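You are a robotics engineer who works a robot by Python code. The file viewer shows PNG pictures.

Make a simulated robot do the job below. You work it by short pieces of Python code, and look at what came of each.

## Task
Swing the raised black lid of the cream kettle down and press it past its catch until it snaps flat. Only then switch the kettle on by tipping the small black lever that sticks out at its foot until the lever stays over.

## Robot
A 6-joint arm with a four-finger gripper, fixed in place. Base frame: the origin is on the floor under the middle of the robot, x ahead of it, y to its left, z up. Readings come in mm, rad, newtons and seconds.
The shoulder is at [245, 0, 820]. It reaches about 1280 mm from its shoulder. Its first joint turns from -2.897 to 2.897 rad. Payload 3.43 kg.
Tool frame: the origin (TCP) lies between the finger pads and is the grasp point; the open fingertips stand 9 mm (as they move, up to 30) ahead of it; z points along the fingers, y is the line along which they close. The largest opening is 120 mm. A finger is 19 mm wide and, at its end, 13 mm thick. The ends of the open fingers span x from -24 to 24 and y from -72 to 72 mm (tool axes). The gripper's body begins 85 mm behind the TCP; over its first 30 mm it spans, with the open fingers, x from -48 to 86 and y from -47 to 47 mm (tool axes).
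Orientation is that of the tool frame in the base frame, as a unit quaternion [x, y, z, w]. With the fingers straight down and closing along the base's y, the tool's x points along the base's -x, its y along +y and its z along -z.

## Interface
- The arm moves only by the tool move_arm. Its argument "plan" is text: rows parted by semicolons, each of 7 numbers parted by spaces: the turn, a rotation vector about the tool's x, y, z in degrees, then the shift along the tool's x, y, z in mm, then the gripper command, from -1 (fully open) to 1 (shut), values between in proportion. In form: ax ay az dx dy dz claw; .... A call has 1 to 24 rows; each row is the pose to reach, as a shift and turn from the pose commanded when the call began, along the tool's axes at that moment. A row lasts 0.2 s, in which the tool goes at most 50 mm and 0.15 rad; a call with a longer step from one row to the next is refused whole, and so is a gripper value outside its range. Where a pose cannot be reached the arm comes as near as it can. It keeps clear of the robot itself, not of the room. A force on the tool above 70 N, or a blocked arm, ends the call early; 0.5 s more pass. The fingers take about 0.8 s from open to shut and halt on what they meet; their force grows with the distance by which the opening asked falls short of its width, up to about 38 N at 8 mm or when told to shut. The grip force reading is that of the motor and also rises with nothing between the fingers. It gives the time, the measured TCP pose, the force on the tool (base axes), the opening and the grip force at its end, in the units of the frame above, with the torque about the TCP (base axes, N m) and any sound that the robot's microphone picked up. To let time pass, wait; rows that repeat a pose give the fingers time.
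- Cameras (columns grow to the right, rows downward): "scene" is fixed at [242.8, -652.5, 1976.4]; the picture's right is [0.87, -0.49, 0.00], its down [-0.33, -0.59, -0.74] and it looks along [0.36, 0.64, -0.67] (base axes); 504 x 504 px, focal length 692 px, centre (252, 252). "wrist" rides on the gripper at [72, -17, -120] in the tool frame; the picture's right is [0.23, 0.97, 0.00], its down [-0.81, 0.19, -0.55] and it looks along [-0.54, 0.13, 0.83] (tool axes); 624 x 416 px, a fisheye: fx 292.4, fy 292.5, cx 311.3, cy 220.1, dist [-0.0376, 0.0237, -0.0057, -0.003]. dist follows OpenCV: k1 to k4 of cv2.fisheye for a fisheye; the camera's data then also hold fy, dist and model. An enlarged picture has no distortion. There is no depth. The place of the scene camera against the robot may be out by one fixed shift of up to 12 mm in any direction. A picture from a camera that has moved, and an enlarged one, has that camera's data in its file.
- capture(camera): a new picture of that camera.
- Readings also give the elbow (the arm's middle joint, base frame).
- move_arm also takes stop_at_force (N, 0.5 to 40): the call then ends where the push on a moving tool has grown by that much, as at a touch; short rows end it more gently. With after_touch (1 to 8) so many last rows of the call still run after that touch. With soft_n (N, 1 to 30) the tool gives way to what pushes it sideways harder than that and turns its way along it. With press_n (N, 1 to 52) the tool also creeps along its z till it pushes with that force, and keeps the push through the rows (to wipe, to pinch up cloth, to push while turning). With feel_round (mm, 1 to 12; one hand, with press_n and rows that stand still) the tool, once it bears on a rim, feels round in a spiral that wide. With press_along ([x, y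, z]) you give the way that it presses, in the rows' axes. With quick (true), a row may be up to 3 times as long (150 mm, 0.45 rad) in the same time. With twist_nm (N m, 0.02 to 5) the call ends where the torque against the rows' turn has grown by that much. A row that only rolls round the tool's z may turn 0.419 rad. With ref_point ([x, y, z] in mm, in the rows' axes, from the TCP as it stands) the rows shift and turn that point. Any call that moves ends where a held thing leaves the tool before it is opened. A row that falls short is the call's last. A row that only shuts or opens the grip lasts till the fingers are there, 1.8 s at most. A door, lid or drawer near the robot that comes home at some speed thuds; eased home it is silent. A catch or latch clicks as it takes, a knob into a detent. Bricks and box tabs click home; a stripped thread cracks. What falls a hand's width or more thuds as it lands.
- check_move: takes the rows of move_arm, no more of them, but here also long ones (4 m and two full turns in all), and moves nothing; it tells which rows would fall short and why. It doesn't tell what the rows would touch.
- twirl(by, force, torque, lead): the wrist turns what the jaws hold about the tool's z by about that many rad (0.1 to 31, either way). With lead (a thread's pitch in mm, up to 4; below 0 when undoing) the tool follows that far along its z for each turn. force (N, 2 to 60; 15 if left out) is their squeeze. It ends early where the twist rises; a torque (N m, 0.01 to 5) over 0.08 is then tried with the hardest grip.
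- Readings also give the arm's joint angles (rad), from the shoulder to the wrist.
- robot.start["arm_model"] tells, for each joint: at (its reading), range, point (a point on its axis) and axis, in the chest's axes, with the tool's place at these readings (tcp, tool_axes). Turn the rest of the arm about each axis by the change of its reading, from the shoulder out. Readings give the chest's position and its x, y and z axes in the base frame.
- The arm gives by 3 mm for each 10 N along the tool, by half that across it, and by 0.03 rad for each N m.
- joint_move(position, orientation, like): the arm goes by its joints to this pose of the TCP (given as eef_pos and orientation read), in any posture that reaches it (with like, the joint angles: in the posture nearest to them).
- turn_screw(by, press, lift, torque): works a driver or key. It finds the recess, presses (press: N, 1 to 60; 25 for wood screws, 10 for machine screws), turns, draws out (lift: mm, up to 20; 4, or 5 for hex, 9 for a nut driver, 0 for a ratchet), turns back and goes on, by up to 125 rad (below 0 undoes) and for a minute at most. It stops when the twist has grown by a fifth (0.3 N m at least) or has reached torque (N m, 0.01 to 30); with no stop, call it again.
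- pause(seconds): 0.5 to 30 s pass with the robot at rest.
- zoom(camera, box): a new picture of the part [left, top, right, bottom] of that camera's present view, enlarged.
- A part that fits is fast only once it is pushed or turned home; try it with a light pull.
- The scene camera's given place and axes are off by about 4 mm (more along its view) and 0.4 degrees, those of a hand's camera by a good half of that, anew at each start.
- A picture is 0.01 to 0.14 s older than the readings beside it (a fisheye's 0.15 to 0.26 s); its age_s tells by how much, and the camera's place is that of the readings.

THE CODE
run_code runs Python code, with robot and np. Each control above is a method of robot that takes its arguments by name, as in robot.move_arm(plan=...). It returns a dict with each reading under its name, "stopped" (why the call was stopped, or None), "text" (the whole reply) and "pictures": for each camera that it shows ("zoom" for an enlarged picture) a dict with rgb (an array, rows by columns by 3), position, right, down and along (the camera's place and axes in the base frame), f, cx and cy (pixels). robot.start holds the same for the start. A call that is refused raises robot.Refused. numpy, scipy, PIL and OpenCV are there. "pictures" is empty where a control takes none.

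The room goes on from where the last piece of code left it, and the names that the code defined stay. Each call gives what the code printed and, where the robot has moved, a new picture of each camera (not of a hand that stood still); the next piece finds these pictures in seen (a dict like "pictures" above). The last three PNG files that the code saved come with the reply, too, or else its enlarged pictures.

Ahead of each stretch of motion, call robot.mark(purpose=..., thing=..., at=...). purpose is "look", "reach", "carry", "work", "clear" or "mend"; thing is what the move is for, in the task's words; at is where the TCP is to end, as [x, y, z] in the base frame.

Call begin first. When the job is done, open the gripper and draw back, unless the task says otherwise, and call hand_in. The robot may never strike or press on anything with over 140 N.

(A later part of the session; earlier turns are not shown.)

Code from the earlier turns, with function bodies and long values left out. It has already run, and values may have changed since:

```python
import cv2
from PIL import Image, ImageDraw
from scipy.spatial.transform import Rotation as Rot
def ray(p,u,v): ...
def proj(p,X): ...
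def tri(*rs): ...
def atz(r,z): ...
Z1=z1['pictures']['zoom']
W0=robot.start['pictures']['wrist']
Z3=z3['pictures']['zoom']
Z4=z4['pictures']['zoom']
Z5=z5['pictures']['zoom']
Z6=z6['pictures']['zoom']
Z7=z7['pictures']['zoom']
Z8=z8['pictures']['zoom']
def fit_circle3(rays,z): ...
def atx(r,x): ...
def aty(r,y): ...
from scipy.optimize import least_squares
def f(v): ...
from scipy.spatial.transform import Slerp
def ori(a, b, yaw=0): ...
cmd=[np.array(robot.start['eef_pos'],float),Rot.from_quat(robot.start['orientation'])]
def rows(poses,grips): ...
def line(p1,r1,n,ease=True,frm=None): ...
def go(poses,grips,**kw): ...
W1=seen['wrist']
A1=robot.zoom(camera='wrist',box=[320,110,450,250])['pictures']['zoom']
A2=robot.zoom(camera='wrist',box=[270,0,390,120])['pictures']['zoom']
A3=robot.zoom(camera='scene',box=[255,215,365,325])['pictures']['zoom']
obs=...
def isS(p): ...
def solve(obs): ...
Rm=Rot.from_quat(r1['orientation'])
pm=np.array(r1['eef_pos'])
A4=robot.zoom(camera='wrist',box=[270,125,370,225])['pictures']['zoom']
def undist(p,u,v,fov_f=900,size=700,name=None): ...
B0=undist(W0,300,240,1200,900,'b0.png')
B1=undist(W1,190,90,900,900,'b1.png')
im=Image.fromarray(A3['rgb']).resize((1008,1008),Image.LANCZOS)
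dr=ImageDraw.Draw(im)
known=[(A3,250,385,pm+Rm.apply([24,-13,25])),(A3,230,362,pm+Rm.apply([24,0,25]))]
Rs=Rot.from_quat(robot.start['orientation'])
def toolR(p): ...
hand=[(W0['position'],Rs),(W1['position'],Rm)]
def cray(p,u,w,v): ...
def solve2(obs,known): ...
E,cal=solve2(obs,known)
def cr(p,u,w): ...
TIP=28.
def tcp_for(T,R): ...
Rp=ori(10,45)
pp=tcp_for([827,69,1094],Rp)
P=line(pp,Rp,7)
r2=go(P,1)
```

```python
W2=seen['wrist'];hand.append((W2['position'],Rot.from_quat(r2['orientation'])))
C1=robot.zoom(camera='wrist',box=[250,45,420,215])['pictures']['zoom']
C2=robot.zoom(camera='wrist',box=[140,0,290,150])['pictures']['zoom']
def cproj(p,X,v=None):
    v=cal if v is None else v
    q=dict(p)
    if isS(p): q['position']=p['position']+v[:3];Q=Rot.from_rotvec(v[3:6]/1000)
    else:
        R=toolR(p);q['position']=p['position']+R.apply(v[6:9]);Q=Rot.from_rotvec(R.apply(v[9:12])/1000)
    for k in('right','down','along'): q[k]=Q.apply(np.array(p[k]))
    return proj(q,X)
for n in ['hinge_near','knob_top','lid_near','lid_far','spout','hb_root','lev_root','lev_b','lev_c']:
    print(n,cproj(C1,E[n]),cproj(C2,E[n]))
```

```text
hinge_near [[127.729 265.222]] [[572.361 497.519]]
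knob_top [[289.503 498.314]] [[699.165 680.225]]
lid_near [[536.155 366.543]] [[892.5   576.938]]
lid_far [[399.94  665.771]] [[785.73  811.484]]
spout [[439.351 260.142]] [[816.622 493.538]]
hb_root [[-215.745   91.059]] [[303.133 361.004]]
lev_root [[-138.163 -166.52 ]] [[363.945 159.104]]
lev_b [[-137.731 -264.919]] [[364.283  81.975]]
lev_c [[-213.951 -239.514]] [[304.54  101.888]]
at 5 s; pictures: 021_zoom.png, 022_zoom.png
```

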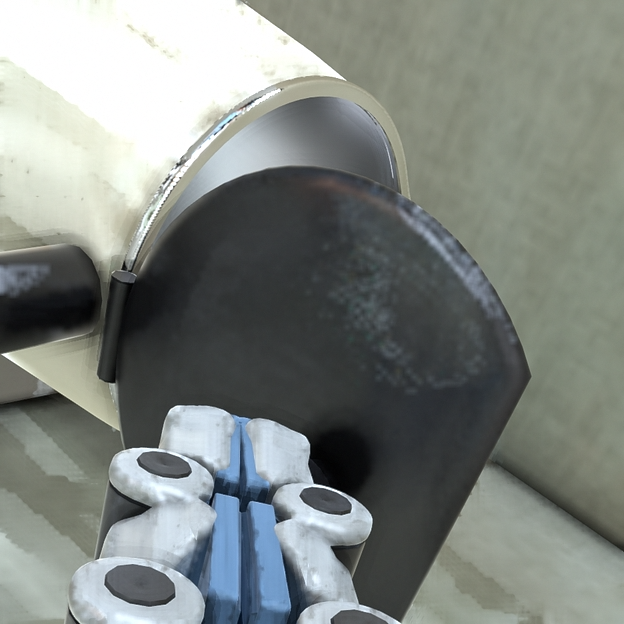

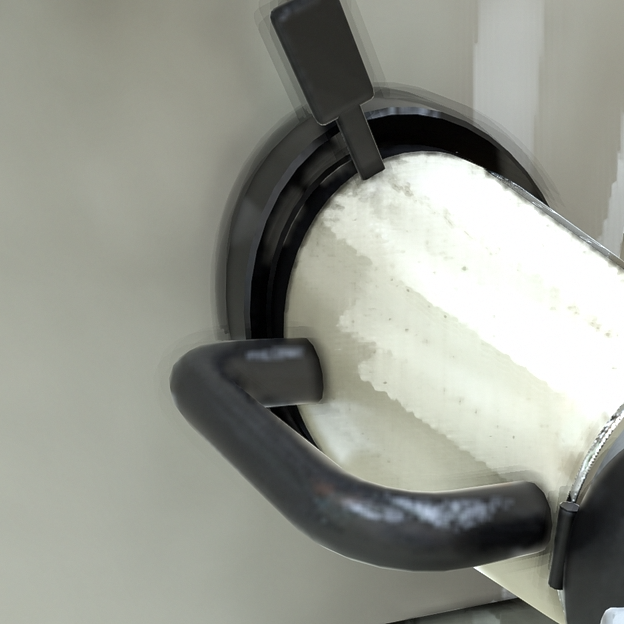

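```python
obs['hinge_near'].append((C1,123,276))
obs['lid_near'].append((C1,531,376))
obs['hinge_far']=[(Z4,345,348),(Z7,267,317),(C1,107,378)]
obs['lev_root'].append((C2,374,175))
obs['lev_b'].append((C2,375,96))
obs['lev_c'].append((C2,318,126))
obs['lev_d']=[(A2,297,333),(C2,269,10)]
obs['jug_spout'].append((W2,112,239))
obs['hb_root'].append((C2,320,370))
E,cal=solve2(obs,known)
for n in obs:
    print(n,[np.round(cproj(p,E[n])[0]-[u,w],0).tolist() for p,u,w in obs[n]])
for z in [795,805,815,825]:
    print(z,'base S',fit_circle3([cr(Z1,*q) for q in [(109,370),(118,405),(140,432),(200,461),(250,468),(300,459),(330,442)]],z)[:2],
     'W',fit_circle3([cr(A2,*q) for q in [(195,540),(210,475),(250,422),(295,392),(390,374),(450,388),(500,430),(522,480)]],z)[:2])
for z in [1010,1015,1020,1025]:
    print(z,'rim S',fit_circle3([cr(Z4,*q) for q in [(33,240),(38,275),(60,315),(100,350),(150,372),(200,380),(250,379),(210,137)]],z)[:2],
      'W',fit_circle3([cr(A1,*q) for q in [(172,218),(205,180),(260,144),(320,122),(380,118),(430,140),(460,185),(400,342)]],z)[:2])
```

```text
cal [11.619  0.736  5.29   3.675 -4.639 -2.821  0.628  1.18  -6.366  0.991
  0.161 -8.001] cost 34.06710164074606
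hinge_near [ 813.   103.9 1018. ] [3.1 3.3 4.3]
knob_top [ 826.9   92.1 1094.2] [3.6 3.4 4. ]
lid_near [ 791.6  126.5 1114.1] [2.3 2.9 2.5]
lid_far [ 864.6  117.9 1123.3] [5.4 5.4 5.7]
spout [ 816.3  233.2 1027.6] [17.8 28.7 29.1]
cr_spout [723.   32.7 904.9] [2.4 2.5 4.1]
cr_handle [653.   30.4 888.2] [2.1 2.7 4.2]
hb_root [827.7  92.7 853.3] [2.9 3.  4.8]
lev_a [710.9 113.2 842.2] [2.5 3.7 6.4]
lev_b [738.8 131.6 836.5] [2.3 3.6 5.5]
lev_c [750.4 107.8 839.9] [2.8 4.1 6.7]
lev_root [761.4 129.7 838.6] [2.7 4.2 6.6]
spoon [ 735.9 -235.6  817.5] [2.6 2.3 4.5]
mug_c [695.6 -65.9 902.6] [2.7 2.3 4.2]
wm_c [ 906.1 -294.2  899.6] [3.2 2.2 4.1]
jug_spout [ 896.1  -45.3 1012.7] [3.1 2.  3.4]
hinge_far [ 839.2  101.  1021. ] [4.  4.2 4.9]
lev_d [725.7  99.1 823.7] [ 2.2  4.6 10.5]
hinge_near [[3.0, -0.0], [-2.0, -2.0], [-1.0, 1.0], [8.0, -4.0]]
knob_top [[1.0, 1.0], [-0.0, 1.0], [1.0, -1.0]]
lid_near [[0.0, -2.0], [-3.0, 1.0], [1.0, -5.0]]
lid_far [[-1.0, -2.0], [-2.0, -1.0]]
spout [[-9.0, 5.0], [-4.0, 9.0]]
cr_spout [[-1.0, -1.0], [-0.0, -2.0], [-2.0, 1.0]]
cr_handle [[2.0, -1.0], [4.0, -2.0], [-3.0, -1.0]]
hb_root [[0.0, -1.0], [1.0, -1.0], [0.0, 2.0], [-9.0, -4.0]]
lev_a [[-2.0, -0.0], [-1.0, 1.0]]
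lev_b [[-0.0, 1.0], [1.0, 3.0], [-2.0, -3.0]]
lev_c [[1.0, 2.0], [3.0, 6.0], [-2.0, -6.0]]
lev_root [[1.0, 1.0], [2.0, 4.0], [-2.0, -4.0]]
spoon [[-1.0, 1.0], [1.0, -1.0]]
mug_c [[-2.0, 0.0], [1.0, -1.0], [-3.0, 5.0]]
wm_c [[1.0, -1.0], [-1.0, 1.0]]
jug_spout [[1.0, 1.0], [2.0, 1.0], [3.0, -0.0], [-1.0, 1.0]]
hinge_far [[2.0, -1.0], [-3.0, -2.0], [7.0, -2.0]]
lev_d [[3.0, 2.0], [-6.0, -4.0]]
795 base S (array([832.336, 173.913]), np.float64(91.62486482113835)) W (array([831.172, 173.176]), np.float64(96.84754512460742))
805 base S (array([827.466, 166.955]), np.float64(90.85276037651636)) W (array([827.486, 168.609]), np.float64(94.98135654993402))
815 base S (array([822.596, 159.998]), np.float64(90.08065593189947)) W (array([823.8  , 164.042]), np.float64(93.11516797524291))
825 base S (array([817.726, 153.04 ]), np.float64(89.30855148728838)) W (array([820.114, 159.475]), np.float64(91.24897940055494))
1010 rim S (array([829.521, 168.971]), np.float64(59.227297093815594)) W (array([831.62 , 169.015]), np.float64(61.41460662320709))
1015 rim S (array([826.562, 164.747]), np.float64(58.92253273927655)) W (array([828.466, 165.185]), np.float64(60.4043618801942))
1020 rim S (array([823.602, 160.524]), np.float64(58.61776838473221)) W (array([825.312, 161.354]), np.float64(59.39411713718289))
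1025 rim S (array([820.643, 156.301]), np.float64(58.313004030190186)) W (array([822.158, 157.524]), np.float64(58.38387239416477))
at 5 s; pictures: none, as the robot has not moved
```

```python
H=np.array([826.5,103,1019.])
def lidpt(th,al=72,no=24):
    t=np.radians(th);return H+np.array([0,al*np.cos(t)-no*np.sin(t),al*np.sin(t)+no*np.cos(t)])
def lidpose(th):
    R=ori(10,max(th,0)*45/80);return (tcp_for(lidpt(th),R),R)
P=line(*lidpose(80),2,ease=False)+[lidpose(th) for th in np.linspace(80,14,12)[1:]]
print(robot.check_move(plan=rows(P,1))['text'])
robot.mark(purpose='work',thing='raised black lid of the cream kettle',at=P[-1][0].tolist())
r3=go(P,1,stop_at_force=8)
```

```text
every row is in reach
t: 10.6
eef_pos: [820.3, 161.6, 1088.3]
orientation: [0.007, 0.994, 0.068, 0.087]
contact_force: [-0.2, -0.3, -0.2]
wrist_torque: [0.01, 0.02, 0.05]
grip_width: 0.0
grip_force: 27.8
joint angles: [-0.246, -0.019, 0.0, 1.532, 0.087, 1.356, 0.25]
elbow: [234.6, -2.3, 1318.0]
joints allow a turn about the tool's z of: [2.618, -3.142]
chest position: [256.3, -0.2, 816.7]
chest axes: [[0.9999, -0.0001, -0.0133], [0.0001, 1.0, 0.0], [0.0133, 0.0, 0.9999]]
heard: click
at 11 s; pictures: scene, wrist
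```

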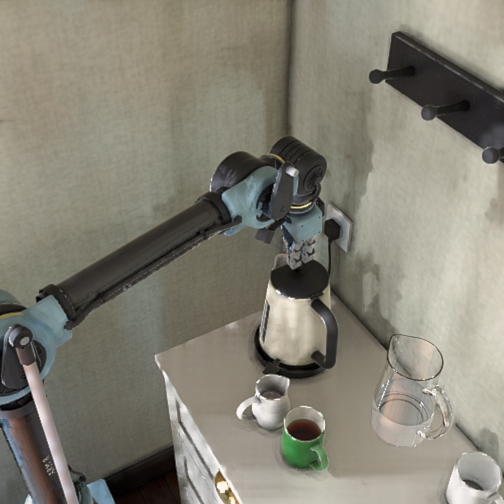

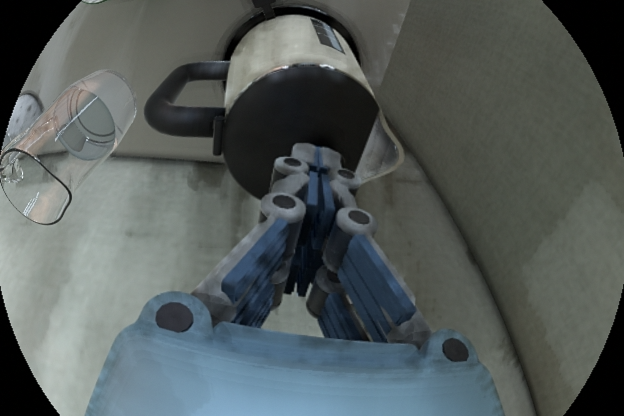

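```python
W3=seen['wrist'];hand.append((W3['position'],Rot.from_quat(r3['orientation'])))
D1=robot.zoom(camera='wrist',box=[205,30,415,240])['pictures']['zoom']
D2=robot.zoom(camera='scene',box=[258,235,343,320])['pictures']['zoom']
D3=robot.zoom(camera='wrist',box=[310,60,420,190])['pictures']['zoom']
def lidcorner(n,th):
    X=E[n]-H;t=np.radians(th-th0);return H+np.array([X[0],X[1]*np.cos(t)-X[2]*np.sin(t),X[1]*np.sin(t)+X[2]*np.cos(t)])
th0=np.degrees(np.arctan2(*((E['lid_near']+E['lid_far'])/2-H)[[2,1]]));print(th0)
for th in [0,3,6,10]:
    print(th,[cproj(D1,lidcorner(n,th))[0] for n in['lid_near','lid_far','knob_top']],[cproj(D2,lidcorner(n,th))[0] for n in['lid_near','lid_far','knob_top']])
```

```text
79.09609480239627
0 [array([450.847, 290.234]), array([399.122, 518.99 ]), array([338.922, 446.323])] [array([106.254, 227.607]), array([277.416, 122.021]), array([239.116, 174.223])]
3 [array([455.68 , 298.306]), array([400.867, 529.668]), array([335.41 , 453.697])] [array([106.437, 216.462]), array([278.911, 110.953]), array([241.891, 168.585])]
6 [array([459.764, 306.505]), array([401.826, 540.567]), array([331.035, 461.032])] [array([107.027, 205.74 ]), array([280.86 , 100.374]), array([244.979, 163.437])]
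10 [array([463.948, 317.621]), array([401.807, 555.419]), array([323.805, 470.709])] [array([108.452, 192.155]), array([284.165,  87.083]), array([249.572, 157.366])]
at 11 s; pictures: 026_zoom.png, 027_zoom.png, 028_zoom.png
```

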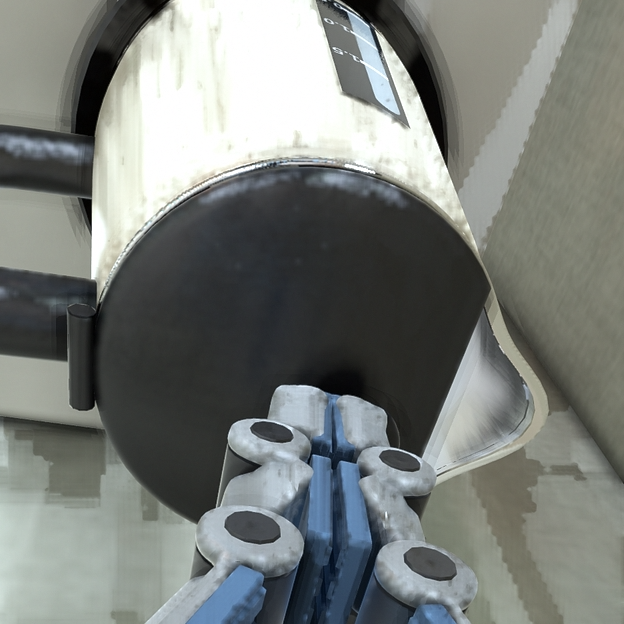

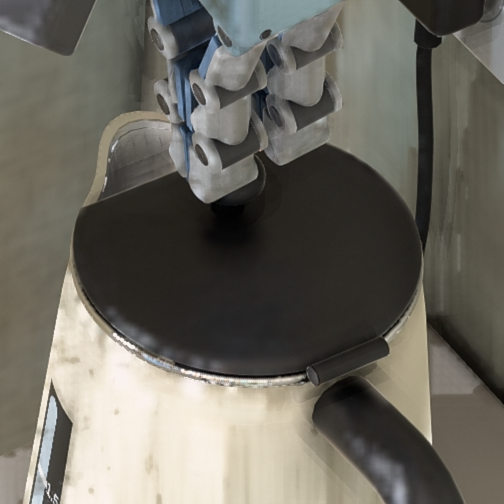

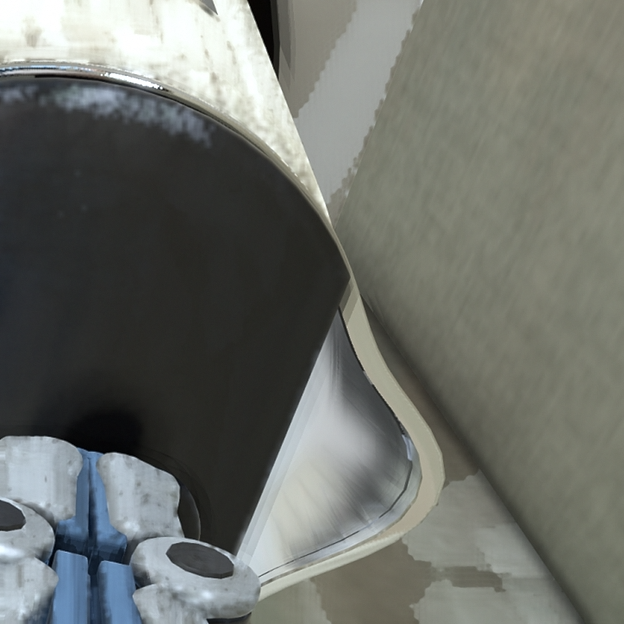

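```python
obs['hinge_near'].append((D1,81,311));obs['hinge_far'].append((D1,82,405))
obs['spout'].append((D1,548,410))
obs['lidc_near']=[(D2,82,207),(D1,490,289)]
known.append((D2,210,203,np.array(r3['eef_pos'])+Rot.from_quat(r3['orientation']).apply([24,-13,26])))
E,cal=solve2(obs,known)
for z in [1014,1018,1022]:
    print(z,'rim W3',fit_circle3([cr(D1,*q) for q in [(100,290),(135,228),(190,185),(260,162),(330,160),(400,182),(460,225),(490,280),(470,464)]],z)[:2])
im=Image.fromarray(np.vstack([np.hstack([Z4['rgb'][:,:462],D2['rgb'][:,42:]])])).resize((1848,1008),Image.LANCZOS);im.save('cmp.png')
g=(255*(D2['rgb']/255.)**0.5).astype(np.uint8);Image.fromarray(g).resize((1008,1008),Image.LANCZOS).save('d2g.png')
g=(255*(D1['rgb']/255.)**0.5).astype(np.uint8);Image.fromarray(g).resize((1008,1008),Image.LANCZOS).save('d1g.png')
```

```text
cal [11.746  0.261  5.71   3.669 -4.119 -2.838  0.827  1.006 -5.844  1.036
  0.268 -8.447] cost 36.25983442978959
hinge_near [ 813.9  104.8 1016.3] [1.7 1.6 2. ]
knob_top [ 827.3   92.6 1093. ] [3.4 3.2 3.8]
lid_near [ 791.4  126.4 1113.8] [2.1 2.9 2.4]
lid_far [ 865.4  118.7 1121.9] [5.2 5.2 5.6]
spout [ 820.7  244.3 1015.8] [3.6 4.9 5.9]
cr_spout [723.   32.8 904. ] [2.2 2.4 3.9]
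cr_handle [652.8  30.4 887.5] [2.  2.6 4. ]
hb_root [827.7  93.  852.3] [2.8 2.9 4.6]
lev_a [710.7 113.1 841.8] [2.4 3.6 6.3]
lev_b [738.7 131.7 835.9] [2.2 3.6 5.5]
lev_c [750.4 108.1 839.1] [2.7 4.  6.7]
lev_root [761.4 129.9 837.9] [2.6 4.1 6.5]
spoon [ 735.8 -235.6  816.7] [2.5 2.2 4.5]
mug_c [695.4 -65.9 901.8] [2.6 2.2 4.1]
wm_c [ 906.2 -294.2  898.9] [3.1 2.1 4. ]
jug_spout [ 896.5  -45.1 1011.7] [3.  1.9 3.4]
hinge_far [ 842.8  104.8 1016.2] [1.8 1.6 2. ]
lev_d [725.6  99.3 822.7] [ 2.1  4.6 10.5]
lidc_near [ 787.2  209.4 1018. ] [2.5 3.3 5. ]
1014 rim W3 (array([830.4  , 167.097]), np.float64(62.67412319301353))
1018 rim W3 (array([828.141, 166.292]), np.float64(61.297400671823425))
1022 rim W3 (array([825.883, 165.487]), np.float64(59.92067815062444))
at 11 s; pictures: cmp.png, d2g.png, d1g.png
```

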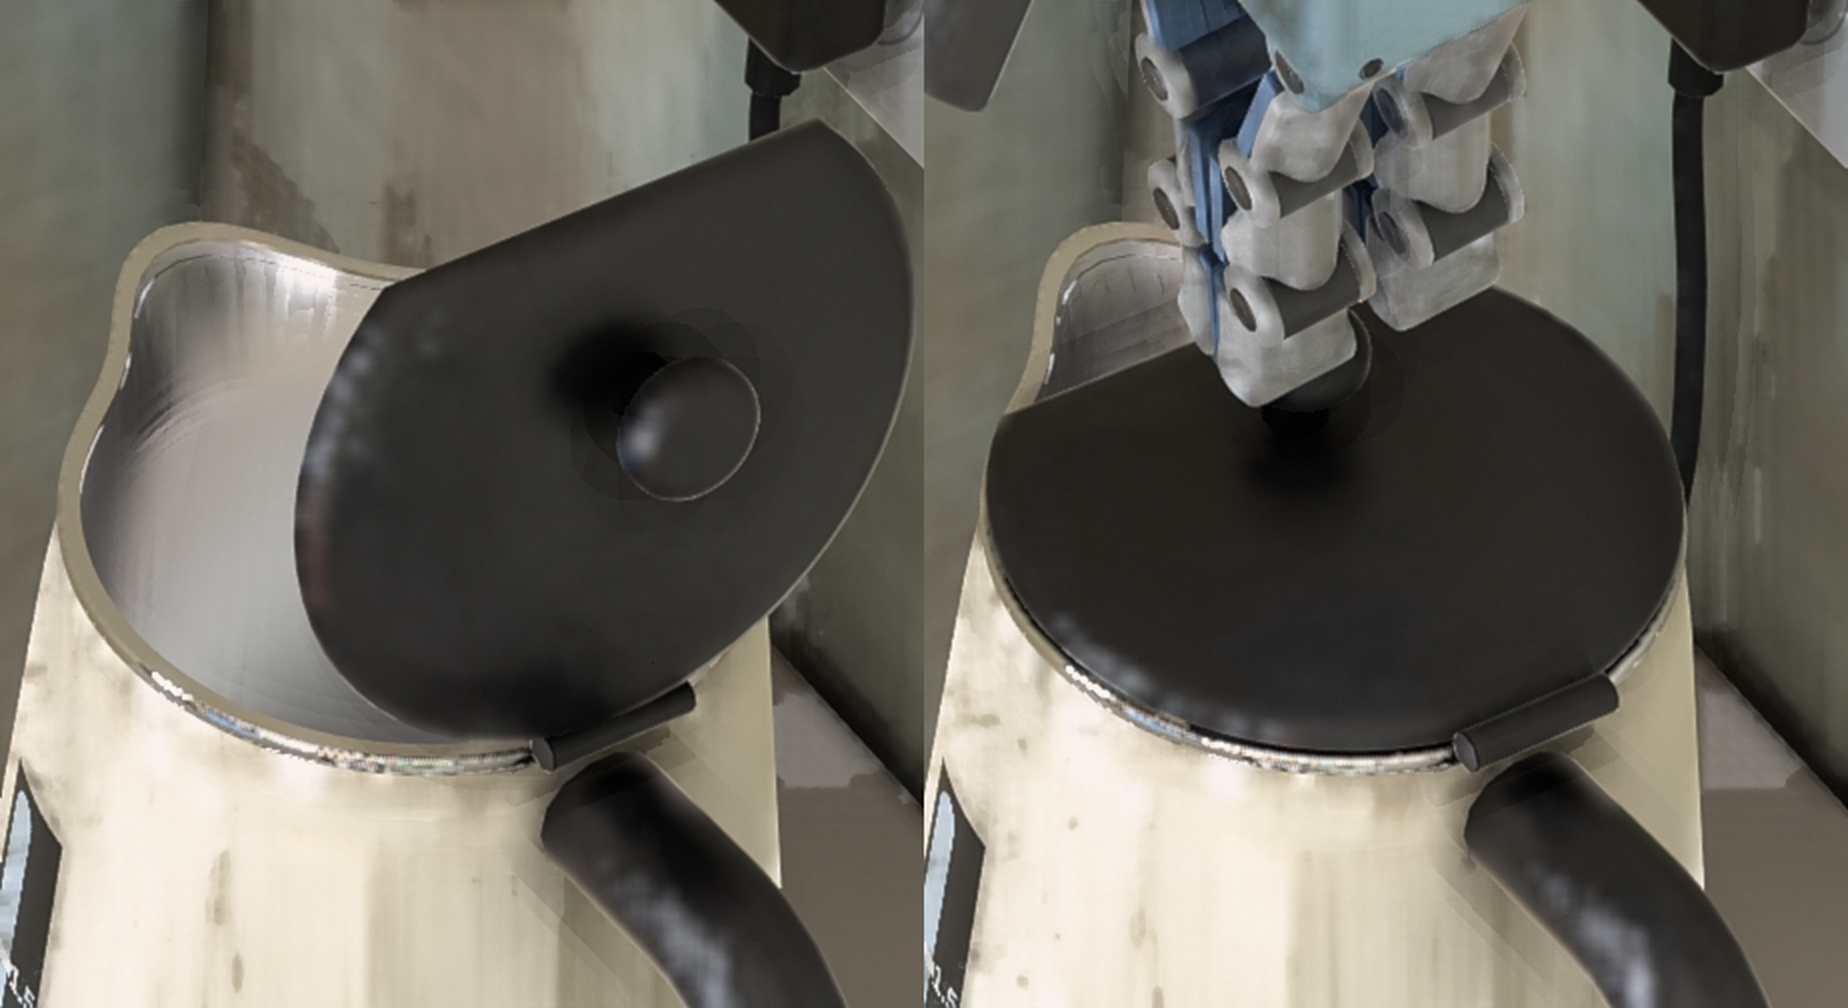

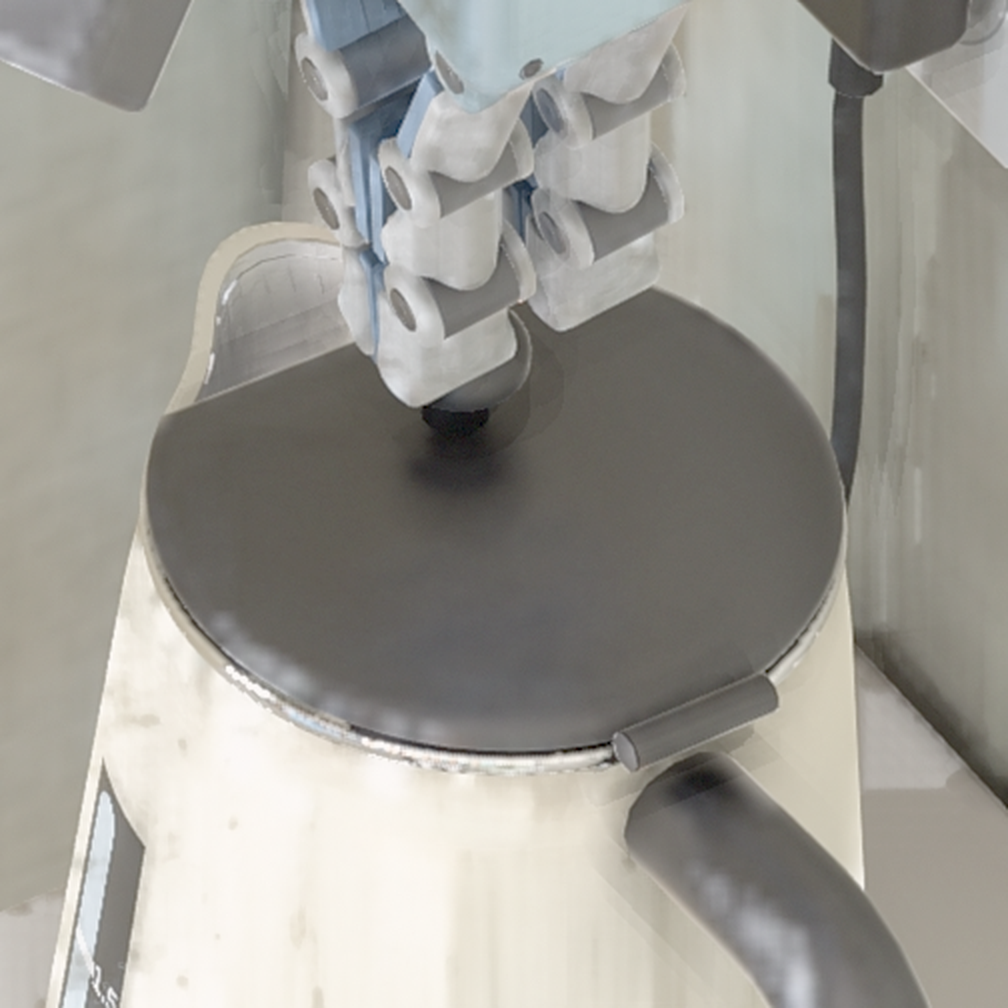

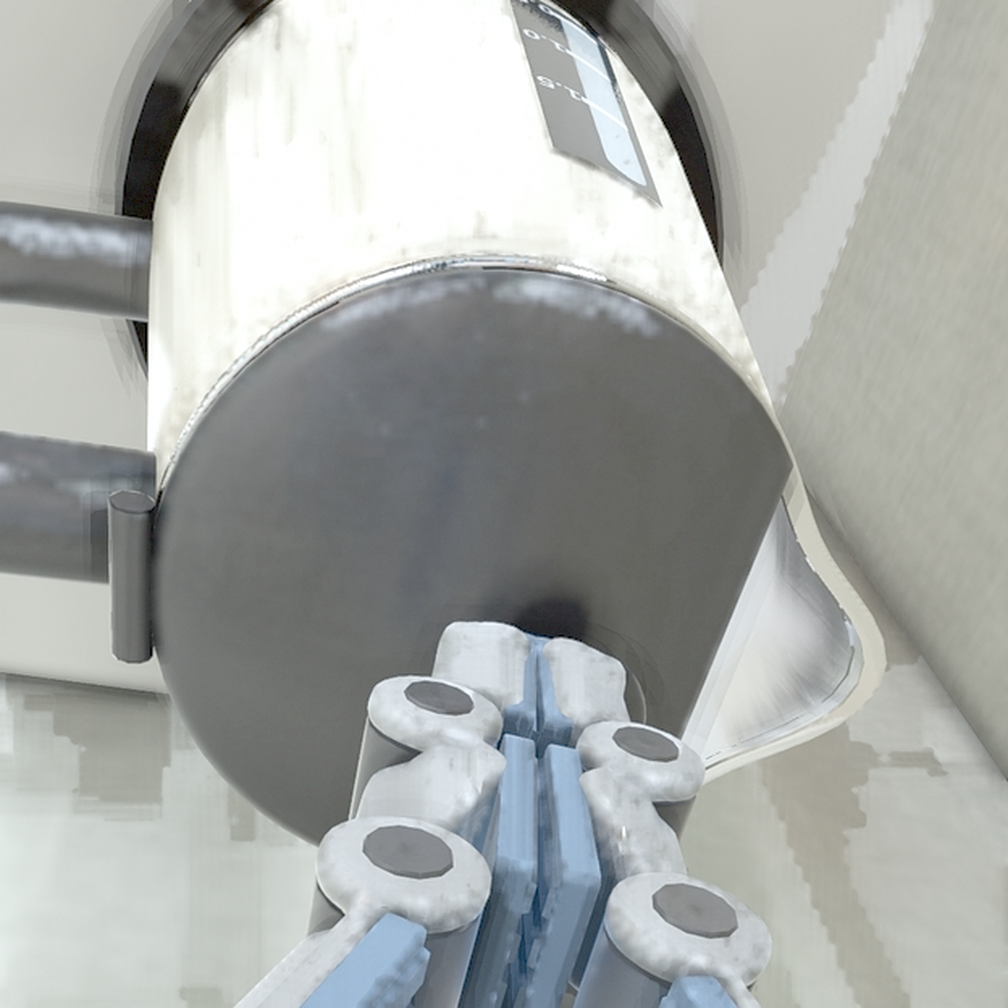

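```python
print(atz(cr(D2,235,177),1038))
Rq=ori(10,0)
P=line(tcp_for([828,176,1048],Rq),Rq,2,ease=False)+[(tcp_for([828,177,z],Rq),Rq) for z in np.arange(1045,1023,-2.)]
robot.mark(purpose='work',thing='black lid of the cream kettle, pressed past its catch',at=tcp_for([828,177,1036],Rq).tolist())
r4=go(P,1,stop_at_force=18)
print(np.array(r4['eef_pos'])+Rot.from_quat(r4['orientation']).apply([0,0,TIP]))
D4=robot.zoom(camera='scene',box=[258,235,343,320])['pictures']['zoom']
D5=robot.zoom(camera='wrist',box=[195,20,435,260])['pictures']['zoom']
```

```text
[ 828.239  179.143 1038.   ]
t: 13.3
eef_pos: [822.7, 175.4, 1069.0]
orientation: [0.0, 0.996, 0.002, 0.09]
contact_force: [0.3, 1.6, 6.5]
wrist_torque: [0.04, 0.03, -0.04]
grip_width: 0.0
grip_force: 28.5
joint angles: [-0.326, 0.009, 0.0, 1.569, -0.059, 1.388, 0.332]
elbow: [249.3, -1.9, 1316.4]
joints allow a turn about the tool's z of: [2.618, -3.316]
chest position: [256.2, -0.1, 816.8]
chest axes: [[0.9999, -0.0001, -0.0132], [0.0001, 1.0, 0.0], [0.0132, 0.0, 0.9999]]
stopped in row 10: the force on the tool changed by as much as was asked; the commanded pose now lies on the row's line, as far along as the tool got
[ 827.719  175.512 1041.454]
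at 13 s; pictures: scene, wrist, 030_zoom.png, 031_zoom.png
```

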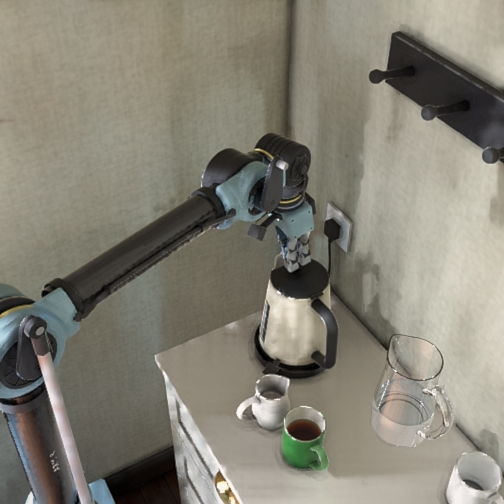

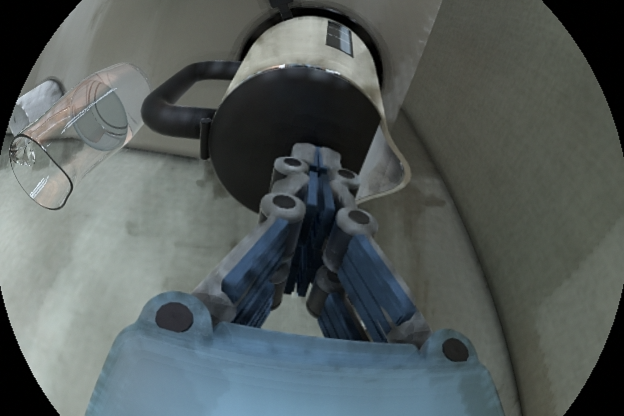

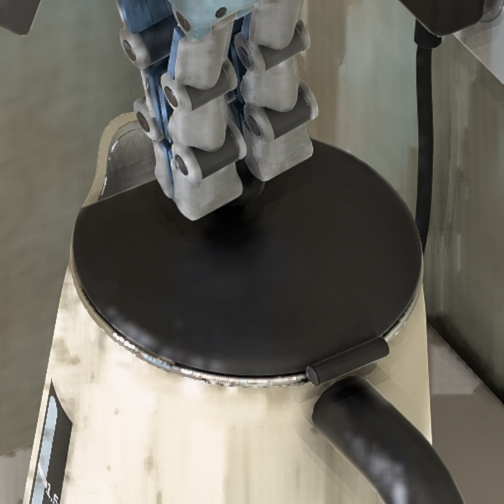

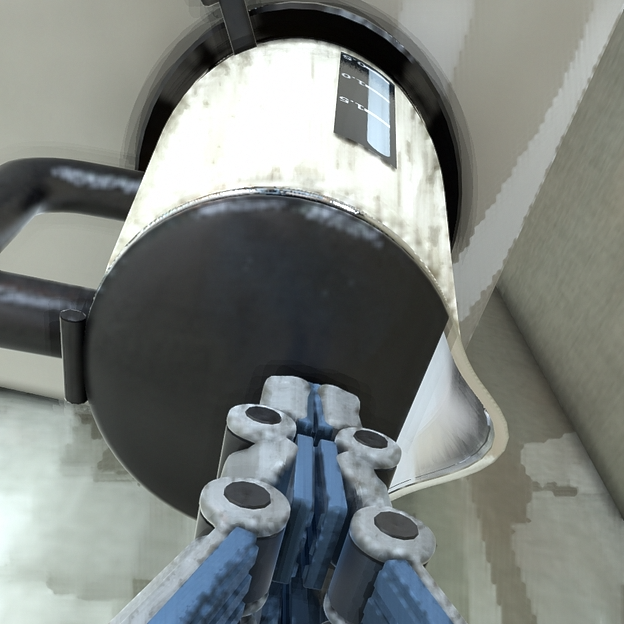

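```python
W4=seen['wrist'];hand.append((W4['position'],Rot.from_quat(r4['orientation'])))
a=cv2.cvtColor(D2['rgb'],cv2.COLOR_RGB2GRAY).astype(np.float32);b=cv2.cvtColor(D4['rgb'],cv2.COLOR_RGB2GRAY).astype(np.float32)
for nm,G in (('before',a),('after',b)):
    print(nm,[int(170+np.argmin(np.diff(cv2.GaussianBlur(G,(0,0),1)[170:225,u]))) for u in (86,92,98,112,124)])
# tilt of the lid's edge against the rim, from two views
lidS=[(82,207),(73,245),(85,285),(120,327),(180,362),(250,375),(410,300),(423,255),(410,205),(375,168),(335,145)]
lidW=[(89,345),(100,290),(140,237),(200,205),(270,194),(340,205),(400,245),(440,300),(449,318),(100,430),(140,485),(190,515)]
rs=[cr(D4,*q) for q in lidS]+[cr(D5,*q) for q in lidW]
def f(v):
    c=v[:3];n=np.array([0,-np.sin(v[3]),np.cos(v[3])])
    return [np.linalg.norm(o+d*((c-o)@n)/(d@n)-c)-v[4] for o,d in rs]
s=least_squares(f,[827,165,1018,0,59]);print('lid',s.x[:3],np.degrees(s.x[3]),s.x[4],np.abs(s.fun).max())
for z in [895,903]:
    print('creamer rim',fit_circle3([cr(A2,*q) for q in [(133,200),(150,140),(215,95),(270,122),(302,200),(290,260),(137,255)]],z)[:2])
print('creamer belly',[atz(cr(A2,*q),845) for q in [(83,170),(160,52),(100,255)]])
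for z in [836,840,844]:
    print(z,[atz(cr(*o),z)[:2] for o in [(A2,353,314),(A2,297,333),(A2,364,388),(A2,309,405),(Z5,102,312),(Z5,143,254),(Z5,205,281),(C2,269,10),(C2,375,96),(C2,318,126)]])
pts=[]
for zt,hx,hy in [(28,24,13),(18,24,14),(8,25,22),(-5,25,22),(-22,25,26),(-40,25,32),(-60,25,40),(-80,25,47)]:
    pts+=[[x,y,zt] for x in np.linspace(-hx,hx,5) for y in np.linspace(-hy,hy,5)]
for zt in (-85,-100,-115,-150,-180):
    pts+=[[x,y,zt] for x in np.linspace(-50,100,9) for y in np.linspace(-48,48,7)]
pts=np.array(pts)
def clear(p,R):
    X=p+R.apply(pts)
    rk=np.hypot(X[:,0]-827,X[:,1]-165)-np.interp(X[:,2],[835,1018],[79,61]);dk=np.hypot(np.maximum(rk,0),np.maximum(X[:,2]-1020,0))+np.minimum(rk,0)*(X[:,2]<1020)
    rc=np.hypot(X[:,0]-686,X[:,1]-32)-np.interp(X[:,2],[810,845,885,904],[36,43,32,36]);dc=np.hypot(np.maximum(rc,0),np.maximum(X[:,2]-905,0))
    return round(dk.min(),1),round(dc.min(),1),round(X[:,2].min(),1)
for yaw in [28,0,-30,-62]:
  for a_,b_ in [(10,0),(10,-8),(15,-5),(0,12),(5,15),(0,0)]:
    for off in (-14.5,0):
        R=ori(a_,b_,yaw);p=np.array([727,112,822])-R.apply([off,0,TIP])
        print(yaw,a_,b_,off,clear(p,R))
```

```text
before [205, 203, 201, 196, 191]
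after [205, 203, 201, 196, 191]
lid [ 826.354  165.864 1018.141] 0.7012575221373845 59.228541517519 1.621684876090356
creamer rim (array([683.814,  35.036]), np.float64(30.33397821314629))
creamer rim (array([682.972,  33.145]), np.float64(29.753956838882978))
creamer belly [array([687.013,  -6.024, 845.   ]), array([649.035,  16.032, 845.   ]), array([711.332,   3.982, 845.   ])]
836 [array([711.209, 115.662]), array([722.812,  93.062]), array([737.454, 130.437]), array([748.839, 106.896]), array([713.418, 116.641]), array([738.877, 131.766]), array([751.804, 110.743]), array([726.091,  96.068]), array([739.495, 132.817]), array([752.174, 110.13 ])]
840 [array([710.611, 114.157]), array([722.117,  91.747]), array([736.635, 128.809]), array([747.925, 105.465]), array([711.817, 113.958]), array([737.187, 129.029]), array([750.069, 108.08 ]), array([726.106,  94.466]), array([739.354, 130.787]), array([751.886, 108.364])]
844 [array([710.012, 112.653]), array([721.421,  90.432]), array([735.817, 127.181]), array([747.011, 104.034]), array([710.215, 111.275]), array([735.497, 126.293]), array([748.333, 105.417]), array([726.121,  92.863]), array([739.213, 128.757]), array([751.597, 106.598])]
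28 10 0 -14.5 (np.float64(24.8), np.float64(0.0), np.float64(815.3))
28 10 0 0 (np.float64(10.5), np.float64(0.0), np.float64(817.8))
28 10 -8 -14.5 (np.float64(24.8), np.float64(1.6), np.float64(813.6))
28 10 -8 0 (np.float64(10.5), np.float64(6.5), np.float64(816.1))
28 15 -5 -14.5 (np.float64(25.0), np.float64(0.0), np.float64(810.9))
28 15 -5 0 (np.float64(11.0), np.float64(0.0), np.float64(814.7))
28 0 12 -14.5 (np.float64(9.0), np.float64(0.0), np.float64(819.3))
28 0 12 0 (np.float64(-5.4), np.float64(12.2), np.float64(819.3))
28 5 15 -14.5 (np.float64(19.2), np.float64(0.0), np.float64(815.4))
28 5 15 0 (np.float64(4.9), np.float64(6.5), np.float64(816.6))
28 0 0 -14.5 (np.float64(8.5), np.float64(2.7), np.float64(822.0))
28 0 0 0 (np.float64(-6.0), np.float64(14.5), np.float64(822.0))
0 10 0 -14.5 (np.float64(16.1), np.float64(4.0), np.float64(815.3))
0 10 0 0 (np.float64(2.1), np.float64(4.0), np.float64(817.8))
0 10 -8 -14.5 (np.float64(15.5), np.float64(16.2), np.float64(813.6))
0 10 -8 0 (np.float64(1.5), np.float64(16.4), np.float64(816.1))
0 15 -5 -14.5 (np.float64(20.2), np.float64(11.5), np.float64(810.9))
0 15 -5 0 (np.float64(7.4), np.float64(11.4), np.float64(814.7))
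0 0 12 -14.5 (np.float64(2.5), np.float64(0.0), np.float64(819.3))
0 0 12 0 (np.float64(-10.3), np.float64(0.0), np.float64(819.3))
0 5 15 -14.5 (np.float64(14.9), np.float64(0.0), np.float64(815.4))
0 5 15 0 (np.float64(2.5), np.float64(0.0), np.float64(816.6))
0 0 0 -14.5 (np.float64(-4.5), np.float64(6.4), np.float64(822.0))
0 0 0 0 (np.float64(-18.9), np.float64(8.7), np.float64(822.0))
-30 10 0 -14.5 (np.float64(-3.2), np.float64(15.7), np.float64(815.3))
-30 10 0 0 (np.float64(-11.7), np.float64(15.5), np.float64(817.8))
-30 10 -8 -14.5 (np.float64(-14.5), np.float64(28.4), np.float64(813.6))
-30 10 -8 0 (np.float64(-25.3), np.float64(28.3), np.float64(816.1))
-30 15 -5 -14.5 (np.float64(-2.3), np.float64(25.3), np.float64(810.9))
-30 15 -5 0 (np.float64(-13.2), np.float64(24.9), np.float64(814.7))
-30 0 12 -14.5 (np.float64(8.1), np.float64(0.0), np.float64(819.3))
-30 0 12 0 (np.float64(4.7), np.float64(0.0), np.float64(819.3))
-30 5 15 -14.5 (np.float64(17.4), np.float64(0.0), np.float64(815.4))
-30 5 15 0 (np.float64(10.8), np.float64(0.0), np.float64(816.6))
-30 0 0 -14.5 (np.float64(-15.3), np.float64(15.0), np.float64(822.0))
-30 0 0 0 (np.float64(-20.2), np.float64(14.9), np.float64(822.0))
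-62 10 0 -14.5 (np.float64(-3.8), np.float64(25.6), np.float64(815.3))
-62 10 0 0 (np.float64(-3.5), np.float64(17.2), np.float64(817.8))
-62 10 -8 -14.5 (np.float64(-22.7), np.float64(28.1), np.float64(813.6))
-62 10 -8 0 (np.float64(-22.8), np.float64(21.1), np.float64(816.1))
-62 15 -5 -14.5 (np.float64(-13.9), np.float64(28.3), np.float64(810.9))
-62 15 -5 0 (np.float64(-14.1), np.float64(21.3), np.float64(814.7))
-62 0 12 -14.5 (np.float64(17.9), np.float64(8.9), np.float64(819.3))
-62 0 12 0 (np.float64(17.9), np.float64(0.0), np.float64(819.3))
-62 5 15 -14.5 (np.float64(19.3), np.float64(15.5), np.float64(815.4))
-62 5 15 0 (np.float64(19.3), np.float64(1.3), np.float64(816.6))
-62 0 0 -14.5 (np.float64(-4.0), np.float64(17.7), np.float64(822.0))
-62 0 0 0 (np.float64(-3.7), np.float64(8.5), np.float64(822.0))
at 13 s; pictures: none, as the robot has not moved
```

```python
from scipy.interpolate import CubicSpline
RL=ori(5,15,-62);OFF=np.array([-14.5,0,TIP])
pL=np.array([730,111,870])-RL.apply(OFF)
p0,r0=cmd
way=np.array([p0,p0+[-4,-1,28],[765,152,1108],[700,124,1050],[700,118,960],pL])
d=np.r_[0,np.cumsum(np.linalg.norm(np.diff(way,axis=0),axis=1))];cs=CubicSpline(d/d[-1],way,bc_type='natural')
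sl=Slerp([0,1],Rot.concatenate([r0,RL]));n=16;P=[]
for i in range(1,n+1):
    t=i/n;s=0.4*t+0.6*(3*t*t-2*t**3);u=np.clip((s-0.05)/0.75,0,1)
    P.append((cs(s),sl(0.6*u+0.4*(3*u*u-2*u**3))))
prev=cmd
for p,R in P:
    print(p.round(0),round(np.linalg.norm(p-prev[0]),1),round((prev[1].inv()*R).magnitude(),3),clear(p,R));prev=(p,R)
print(robot.check_move(plan=rows(P,1))['text'])
```

```text
[ 822.  176. 1081.] 11.6 0.0 (np.float64(28.7), np.float64(200.6), np.float64(1048.7))
[ 820.  175. 1095.] 14.4 0.024 (np.float64(42.7), np.float64(209.5), np.float64(1062.7))
[ 809.  171. 1106.] 16.0 0.061 (np.float64(53.8), np.float64(212.4), np.float64(1073.8))
[ 789.  162. 1111.] 22.2 0.084 (np.float64(58.2), np.float64(206.1), np.float64(1078.2))
[ 764.  151. 1108.] 27.9 0.107 (np.float64(58.7), np.float64(193.0), np.float64(1074.9))
[ 739.  141. 1098.] 28.3 0.126 (np.float64(54.3), np.float64(177.0), np.float64(1064.6))
[ 719.  133. 1081.] 27.5 0.138 (np.float64(45.2), np.float64(158.4), np.float64(1048.2))
[ 704.  126. 1060.] 26.9 0.142 (np.float64(43.1), np.float64(135.3), np.float64(1026.7))
[ 696.  122. 1035.] 26.5 0.136 (np.float64(48.7), np.float64(108.5), np.float64(1002.0))
[ 694.  119. 1009.] 26.6 0.12 (np.float64(50.6), np.float64(81.4), np.float64(975.9))
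[696. 118. 983.] 26.1 0.098 (np.float64(49.0), np.float64(56.5), np.float64(950.1))
[700. 118. 959.] 24.4 0.066 (np.float64(44.1), np.float64(37.6), np.float64(926.3))
[705. 119. 938.] 21.5 0.0 (np.float64(37.4), np.float64(29.8), np.float64(905.3))
[709. 120. 920.] 18.3 0.0 (np.float64(31.0), np.float64(23.6), np.float64(887.6))
[713. 122. 906.] 14.7 0.0 (np.float64(25.7), np.float64(24.2), np.float64(873.5))
[716. 123. 896.] 10.5 0.0 (np.float64(21.8), np.float64(22.4), np.float64(863.4))
every row is in reach
at 13 s; pictures: scene, wrist
```

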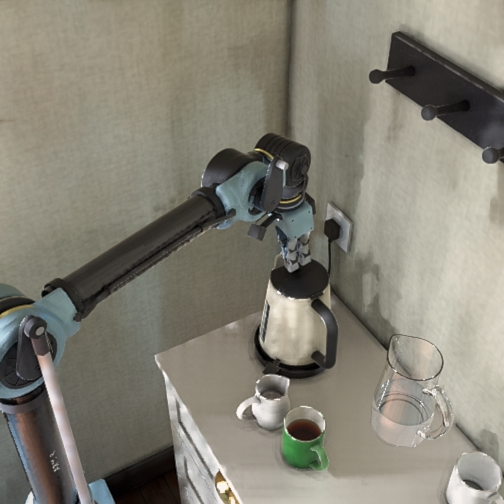

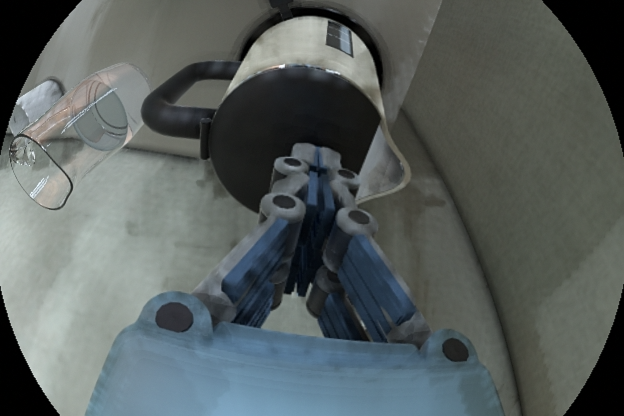

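```python
robot.mark(purpose='reach',thing='small black lever at the foot of the kettle',at=pL.tolist())
r5=go(P,1)
F1=robot.zoom(camera='scene',box=[235,320,320,405])['pictures']['zoom']
F2=robot.zoom(camera='wrist',box=[240,90,420,270])['pictures']['zoom']
```

```text
t: 17.0
eef_pos: [714.3, 122.4, 896.6]
orientation: [0.515, 0.846, 0.085, 0.105]
contact_force: [-0.3, -0.3, 0.8]
wrist_torque: [-0.02, 0.01, 0.03]
grip_width: 0.0
grip_force: 27.9
joint angles: [-0.283, -0.206, 0.0, 1.962, -0.045, 1.292, 1.382]
elbow: [142.6, -29.5, 1310.4]
joints allow a turn about the tool's z of: [1.571, -4.363]
chest position: [256.3, -0.1, 816.7]
chest axes: [[0.9999, -0.0001, -0.0133], [0.0001, 1.0, 0.0], [0.0133, 0.0, 0.9999]]
at 17 s; pictures: scene, wrist, 036_zoom.png, 037_zoom.png
```

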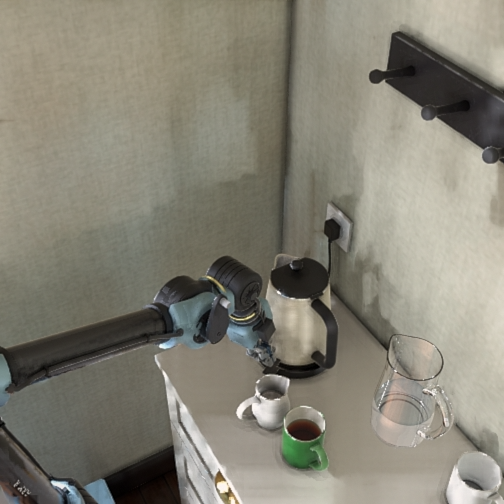

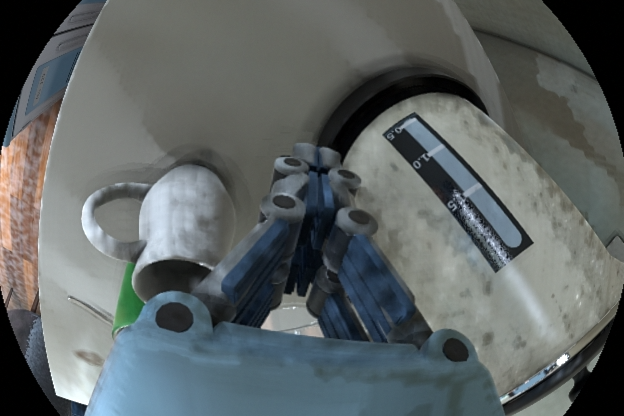

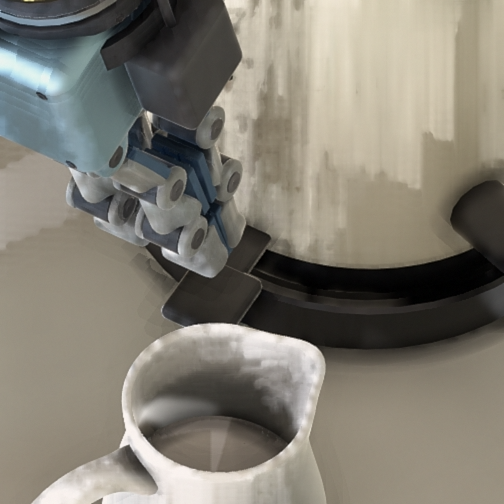

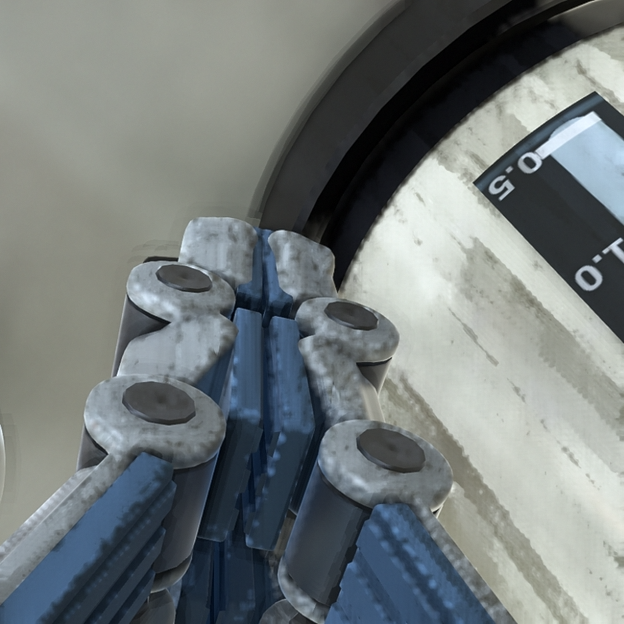

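```python
W5=seen['wrist'];R5=Rot.from_quat(r5['orientation']);p5=np.array(r5['eef_pos']);hand.append((W5['position'],R5))
print('lev_a',tri(cr(F2,146,258),cr(Z5,102,312),cr(A2,353,314)),cproj(F2,[711.5,114,840]))
im=Image.fromarray(F1['rgb']).resize((1008,1008),Image.LANCZOS);dr=ImageDraw.Draw(im)
def poly(X,c):
    q=(cproj(F1,X)*2).tolist();dr.line([tuple(x) for x in q+q[:1]],fill=c)
foot=np.array([p5+R5.apply([x,y,TIP]) for x,y in [(-24,-13),(-5,-13),(-5,13),(-24,13)]]);print(foot)
poly(foot,'red');poly(foot+[2,1,-28],'yellow')
poly([[711.5,114,840],[724,93,840],[750,108,840],[738,129,840]],'cyan')
im.save('f1.png')
for z in [800,805,810,815]:
    print(z,fit_circle3([cr(W5,*q) for q in [(318,143),(330,113),(355,85),(385,70),(420,66),(455,76)]],z)[:2])
```

```text
lev_a (array([711.948, 115.383, 837.718]), [0.42712554693331395, 0.7291126068005895, 1.0275158887869105]) [[139.766 267.776]]
[[721.356  96.13  868.509]
 [712.862 113.039 866.795]
 [735.072 124.86  873.352]
 [743.566 107.951 875.065]]
800 (array([825.366, 170.802]), np.float64(89.67908528023513))
805 (array([820.753, 170.892]), np.float64(87.49509003511551))
810 (array([816.139, 170.981]), np.float64(85.3110947899966))
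815 (array([811.526, 171.071]), np.float64(83.12709954486144))
at 17 s; pictures: f1.png
```

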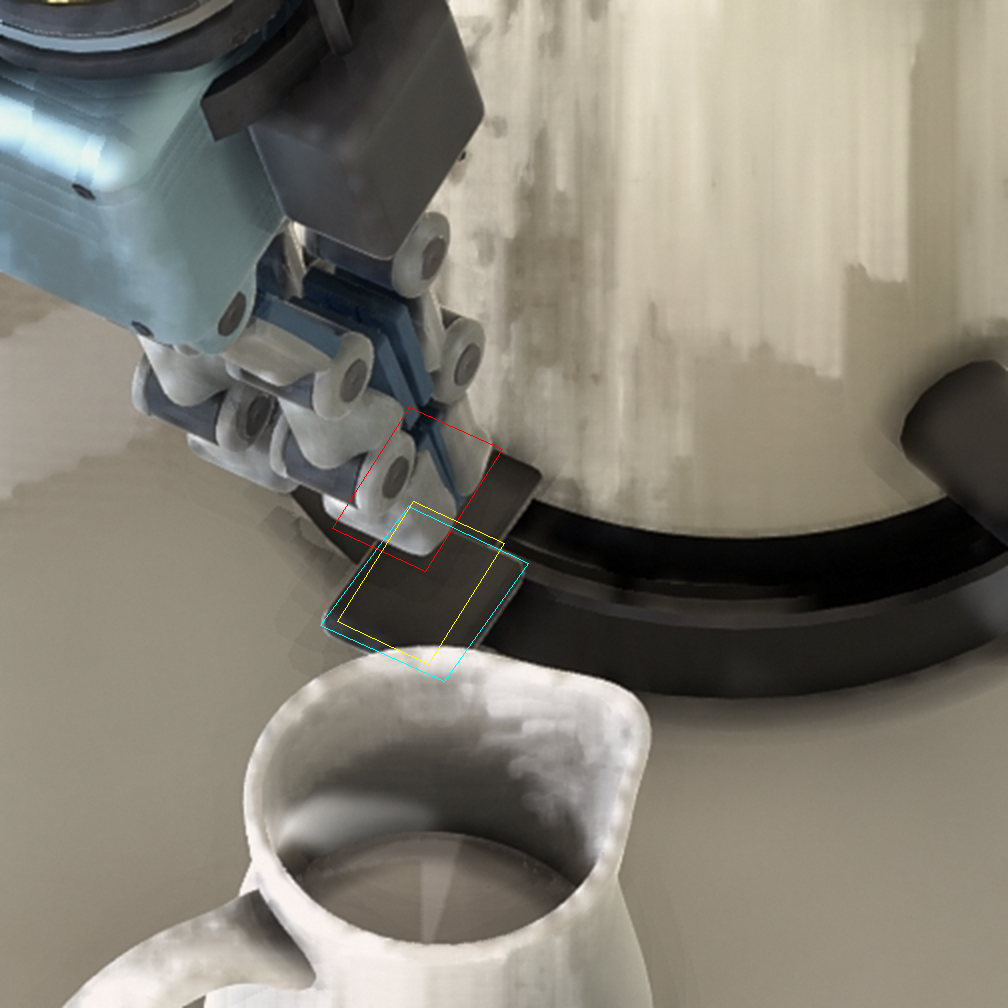

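```python
p0=cmd[0].copy()
P=[(p0+[3*k/5,1.5*k/5,-5*k],RL) for k in range(1,6)]+[(p0+[3,1.5,-z],RL) for z in np.arange(27,52,2.)]
print(clear(*P[-1]))
robot.mark(purpose='work',thing='small black lever at the foot of the kettle',at=(p0+[3,1.5,-44]).tolist())
r6=go(P,1,stop_at_force=9)
F3=robot.zoom(camera='scene',box=[235,320,320,405])['pictures']['zoom']
F4=robot.zoom(camera='wrist',box=[240,90,420,270])['pictures']['zoom']
```

```text
(np.float64(13.4), np.float64(13.3), np.float64(812.4))
t: 20.6
eef_pos: [717.1, 125.1, 855.9]
orientation: [0.515, 0.846, 0.084, 0.105]
contact_force: [-1.3, -2.4, 1.9]
wrist_torque: [-0.05, 0.0, 0.01]
grip_width: 0.0
grip_force: 31.2
joint angles: [-0.286, -0.154, 0.0, 2.073, -0.047, 1.293, 1.386]
elbow: [171.6, -22.1, 1310.6]
joints allow a turn about the tool's z of: [1.571, -4.363]
chest position: [256.2, -0.2, 816.8]
chest axes: [[0.9999, 0.0, -0.0132], [0.0, 1.0, 0.0], [0.0132, 0.0, 0.9999]]
heard: click
stopped in row 16: the force on the tool changed by as much as was asked; the commanded pose now lies on the row's line, as far along as the tool got
at 21 s; pictures: scene, wrist, 040_zoom.png, 041_zoom.png
```

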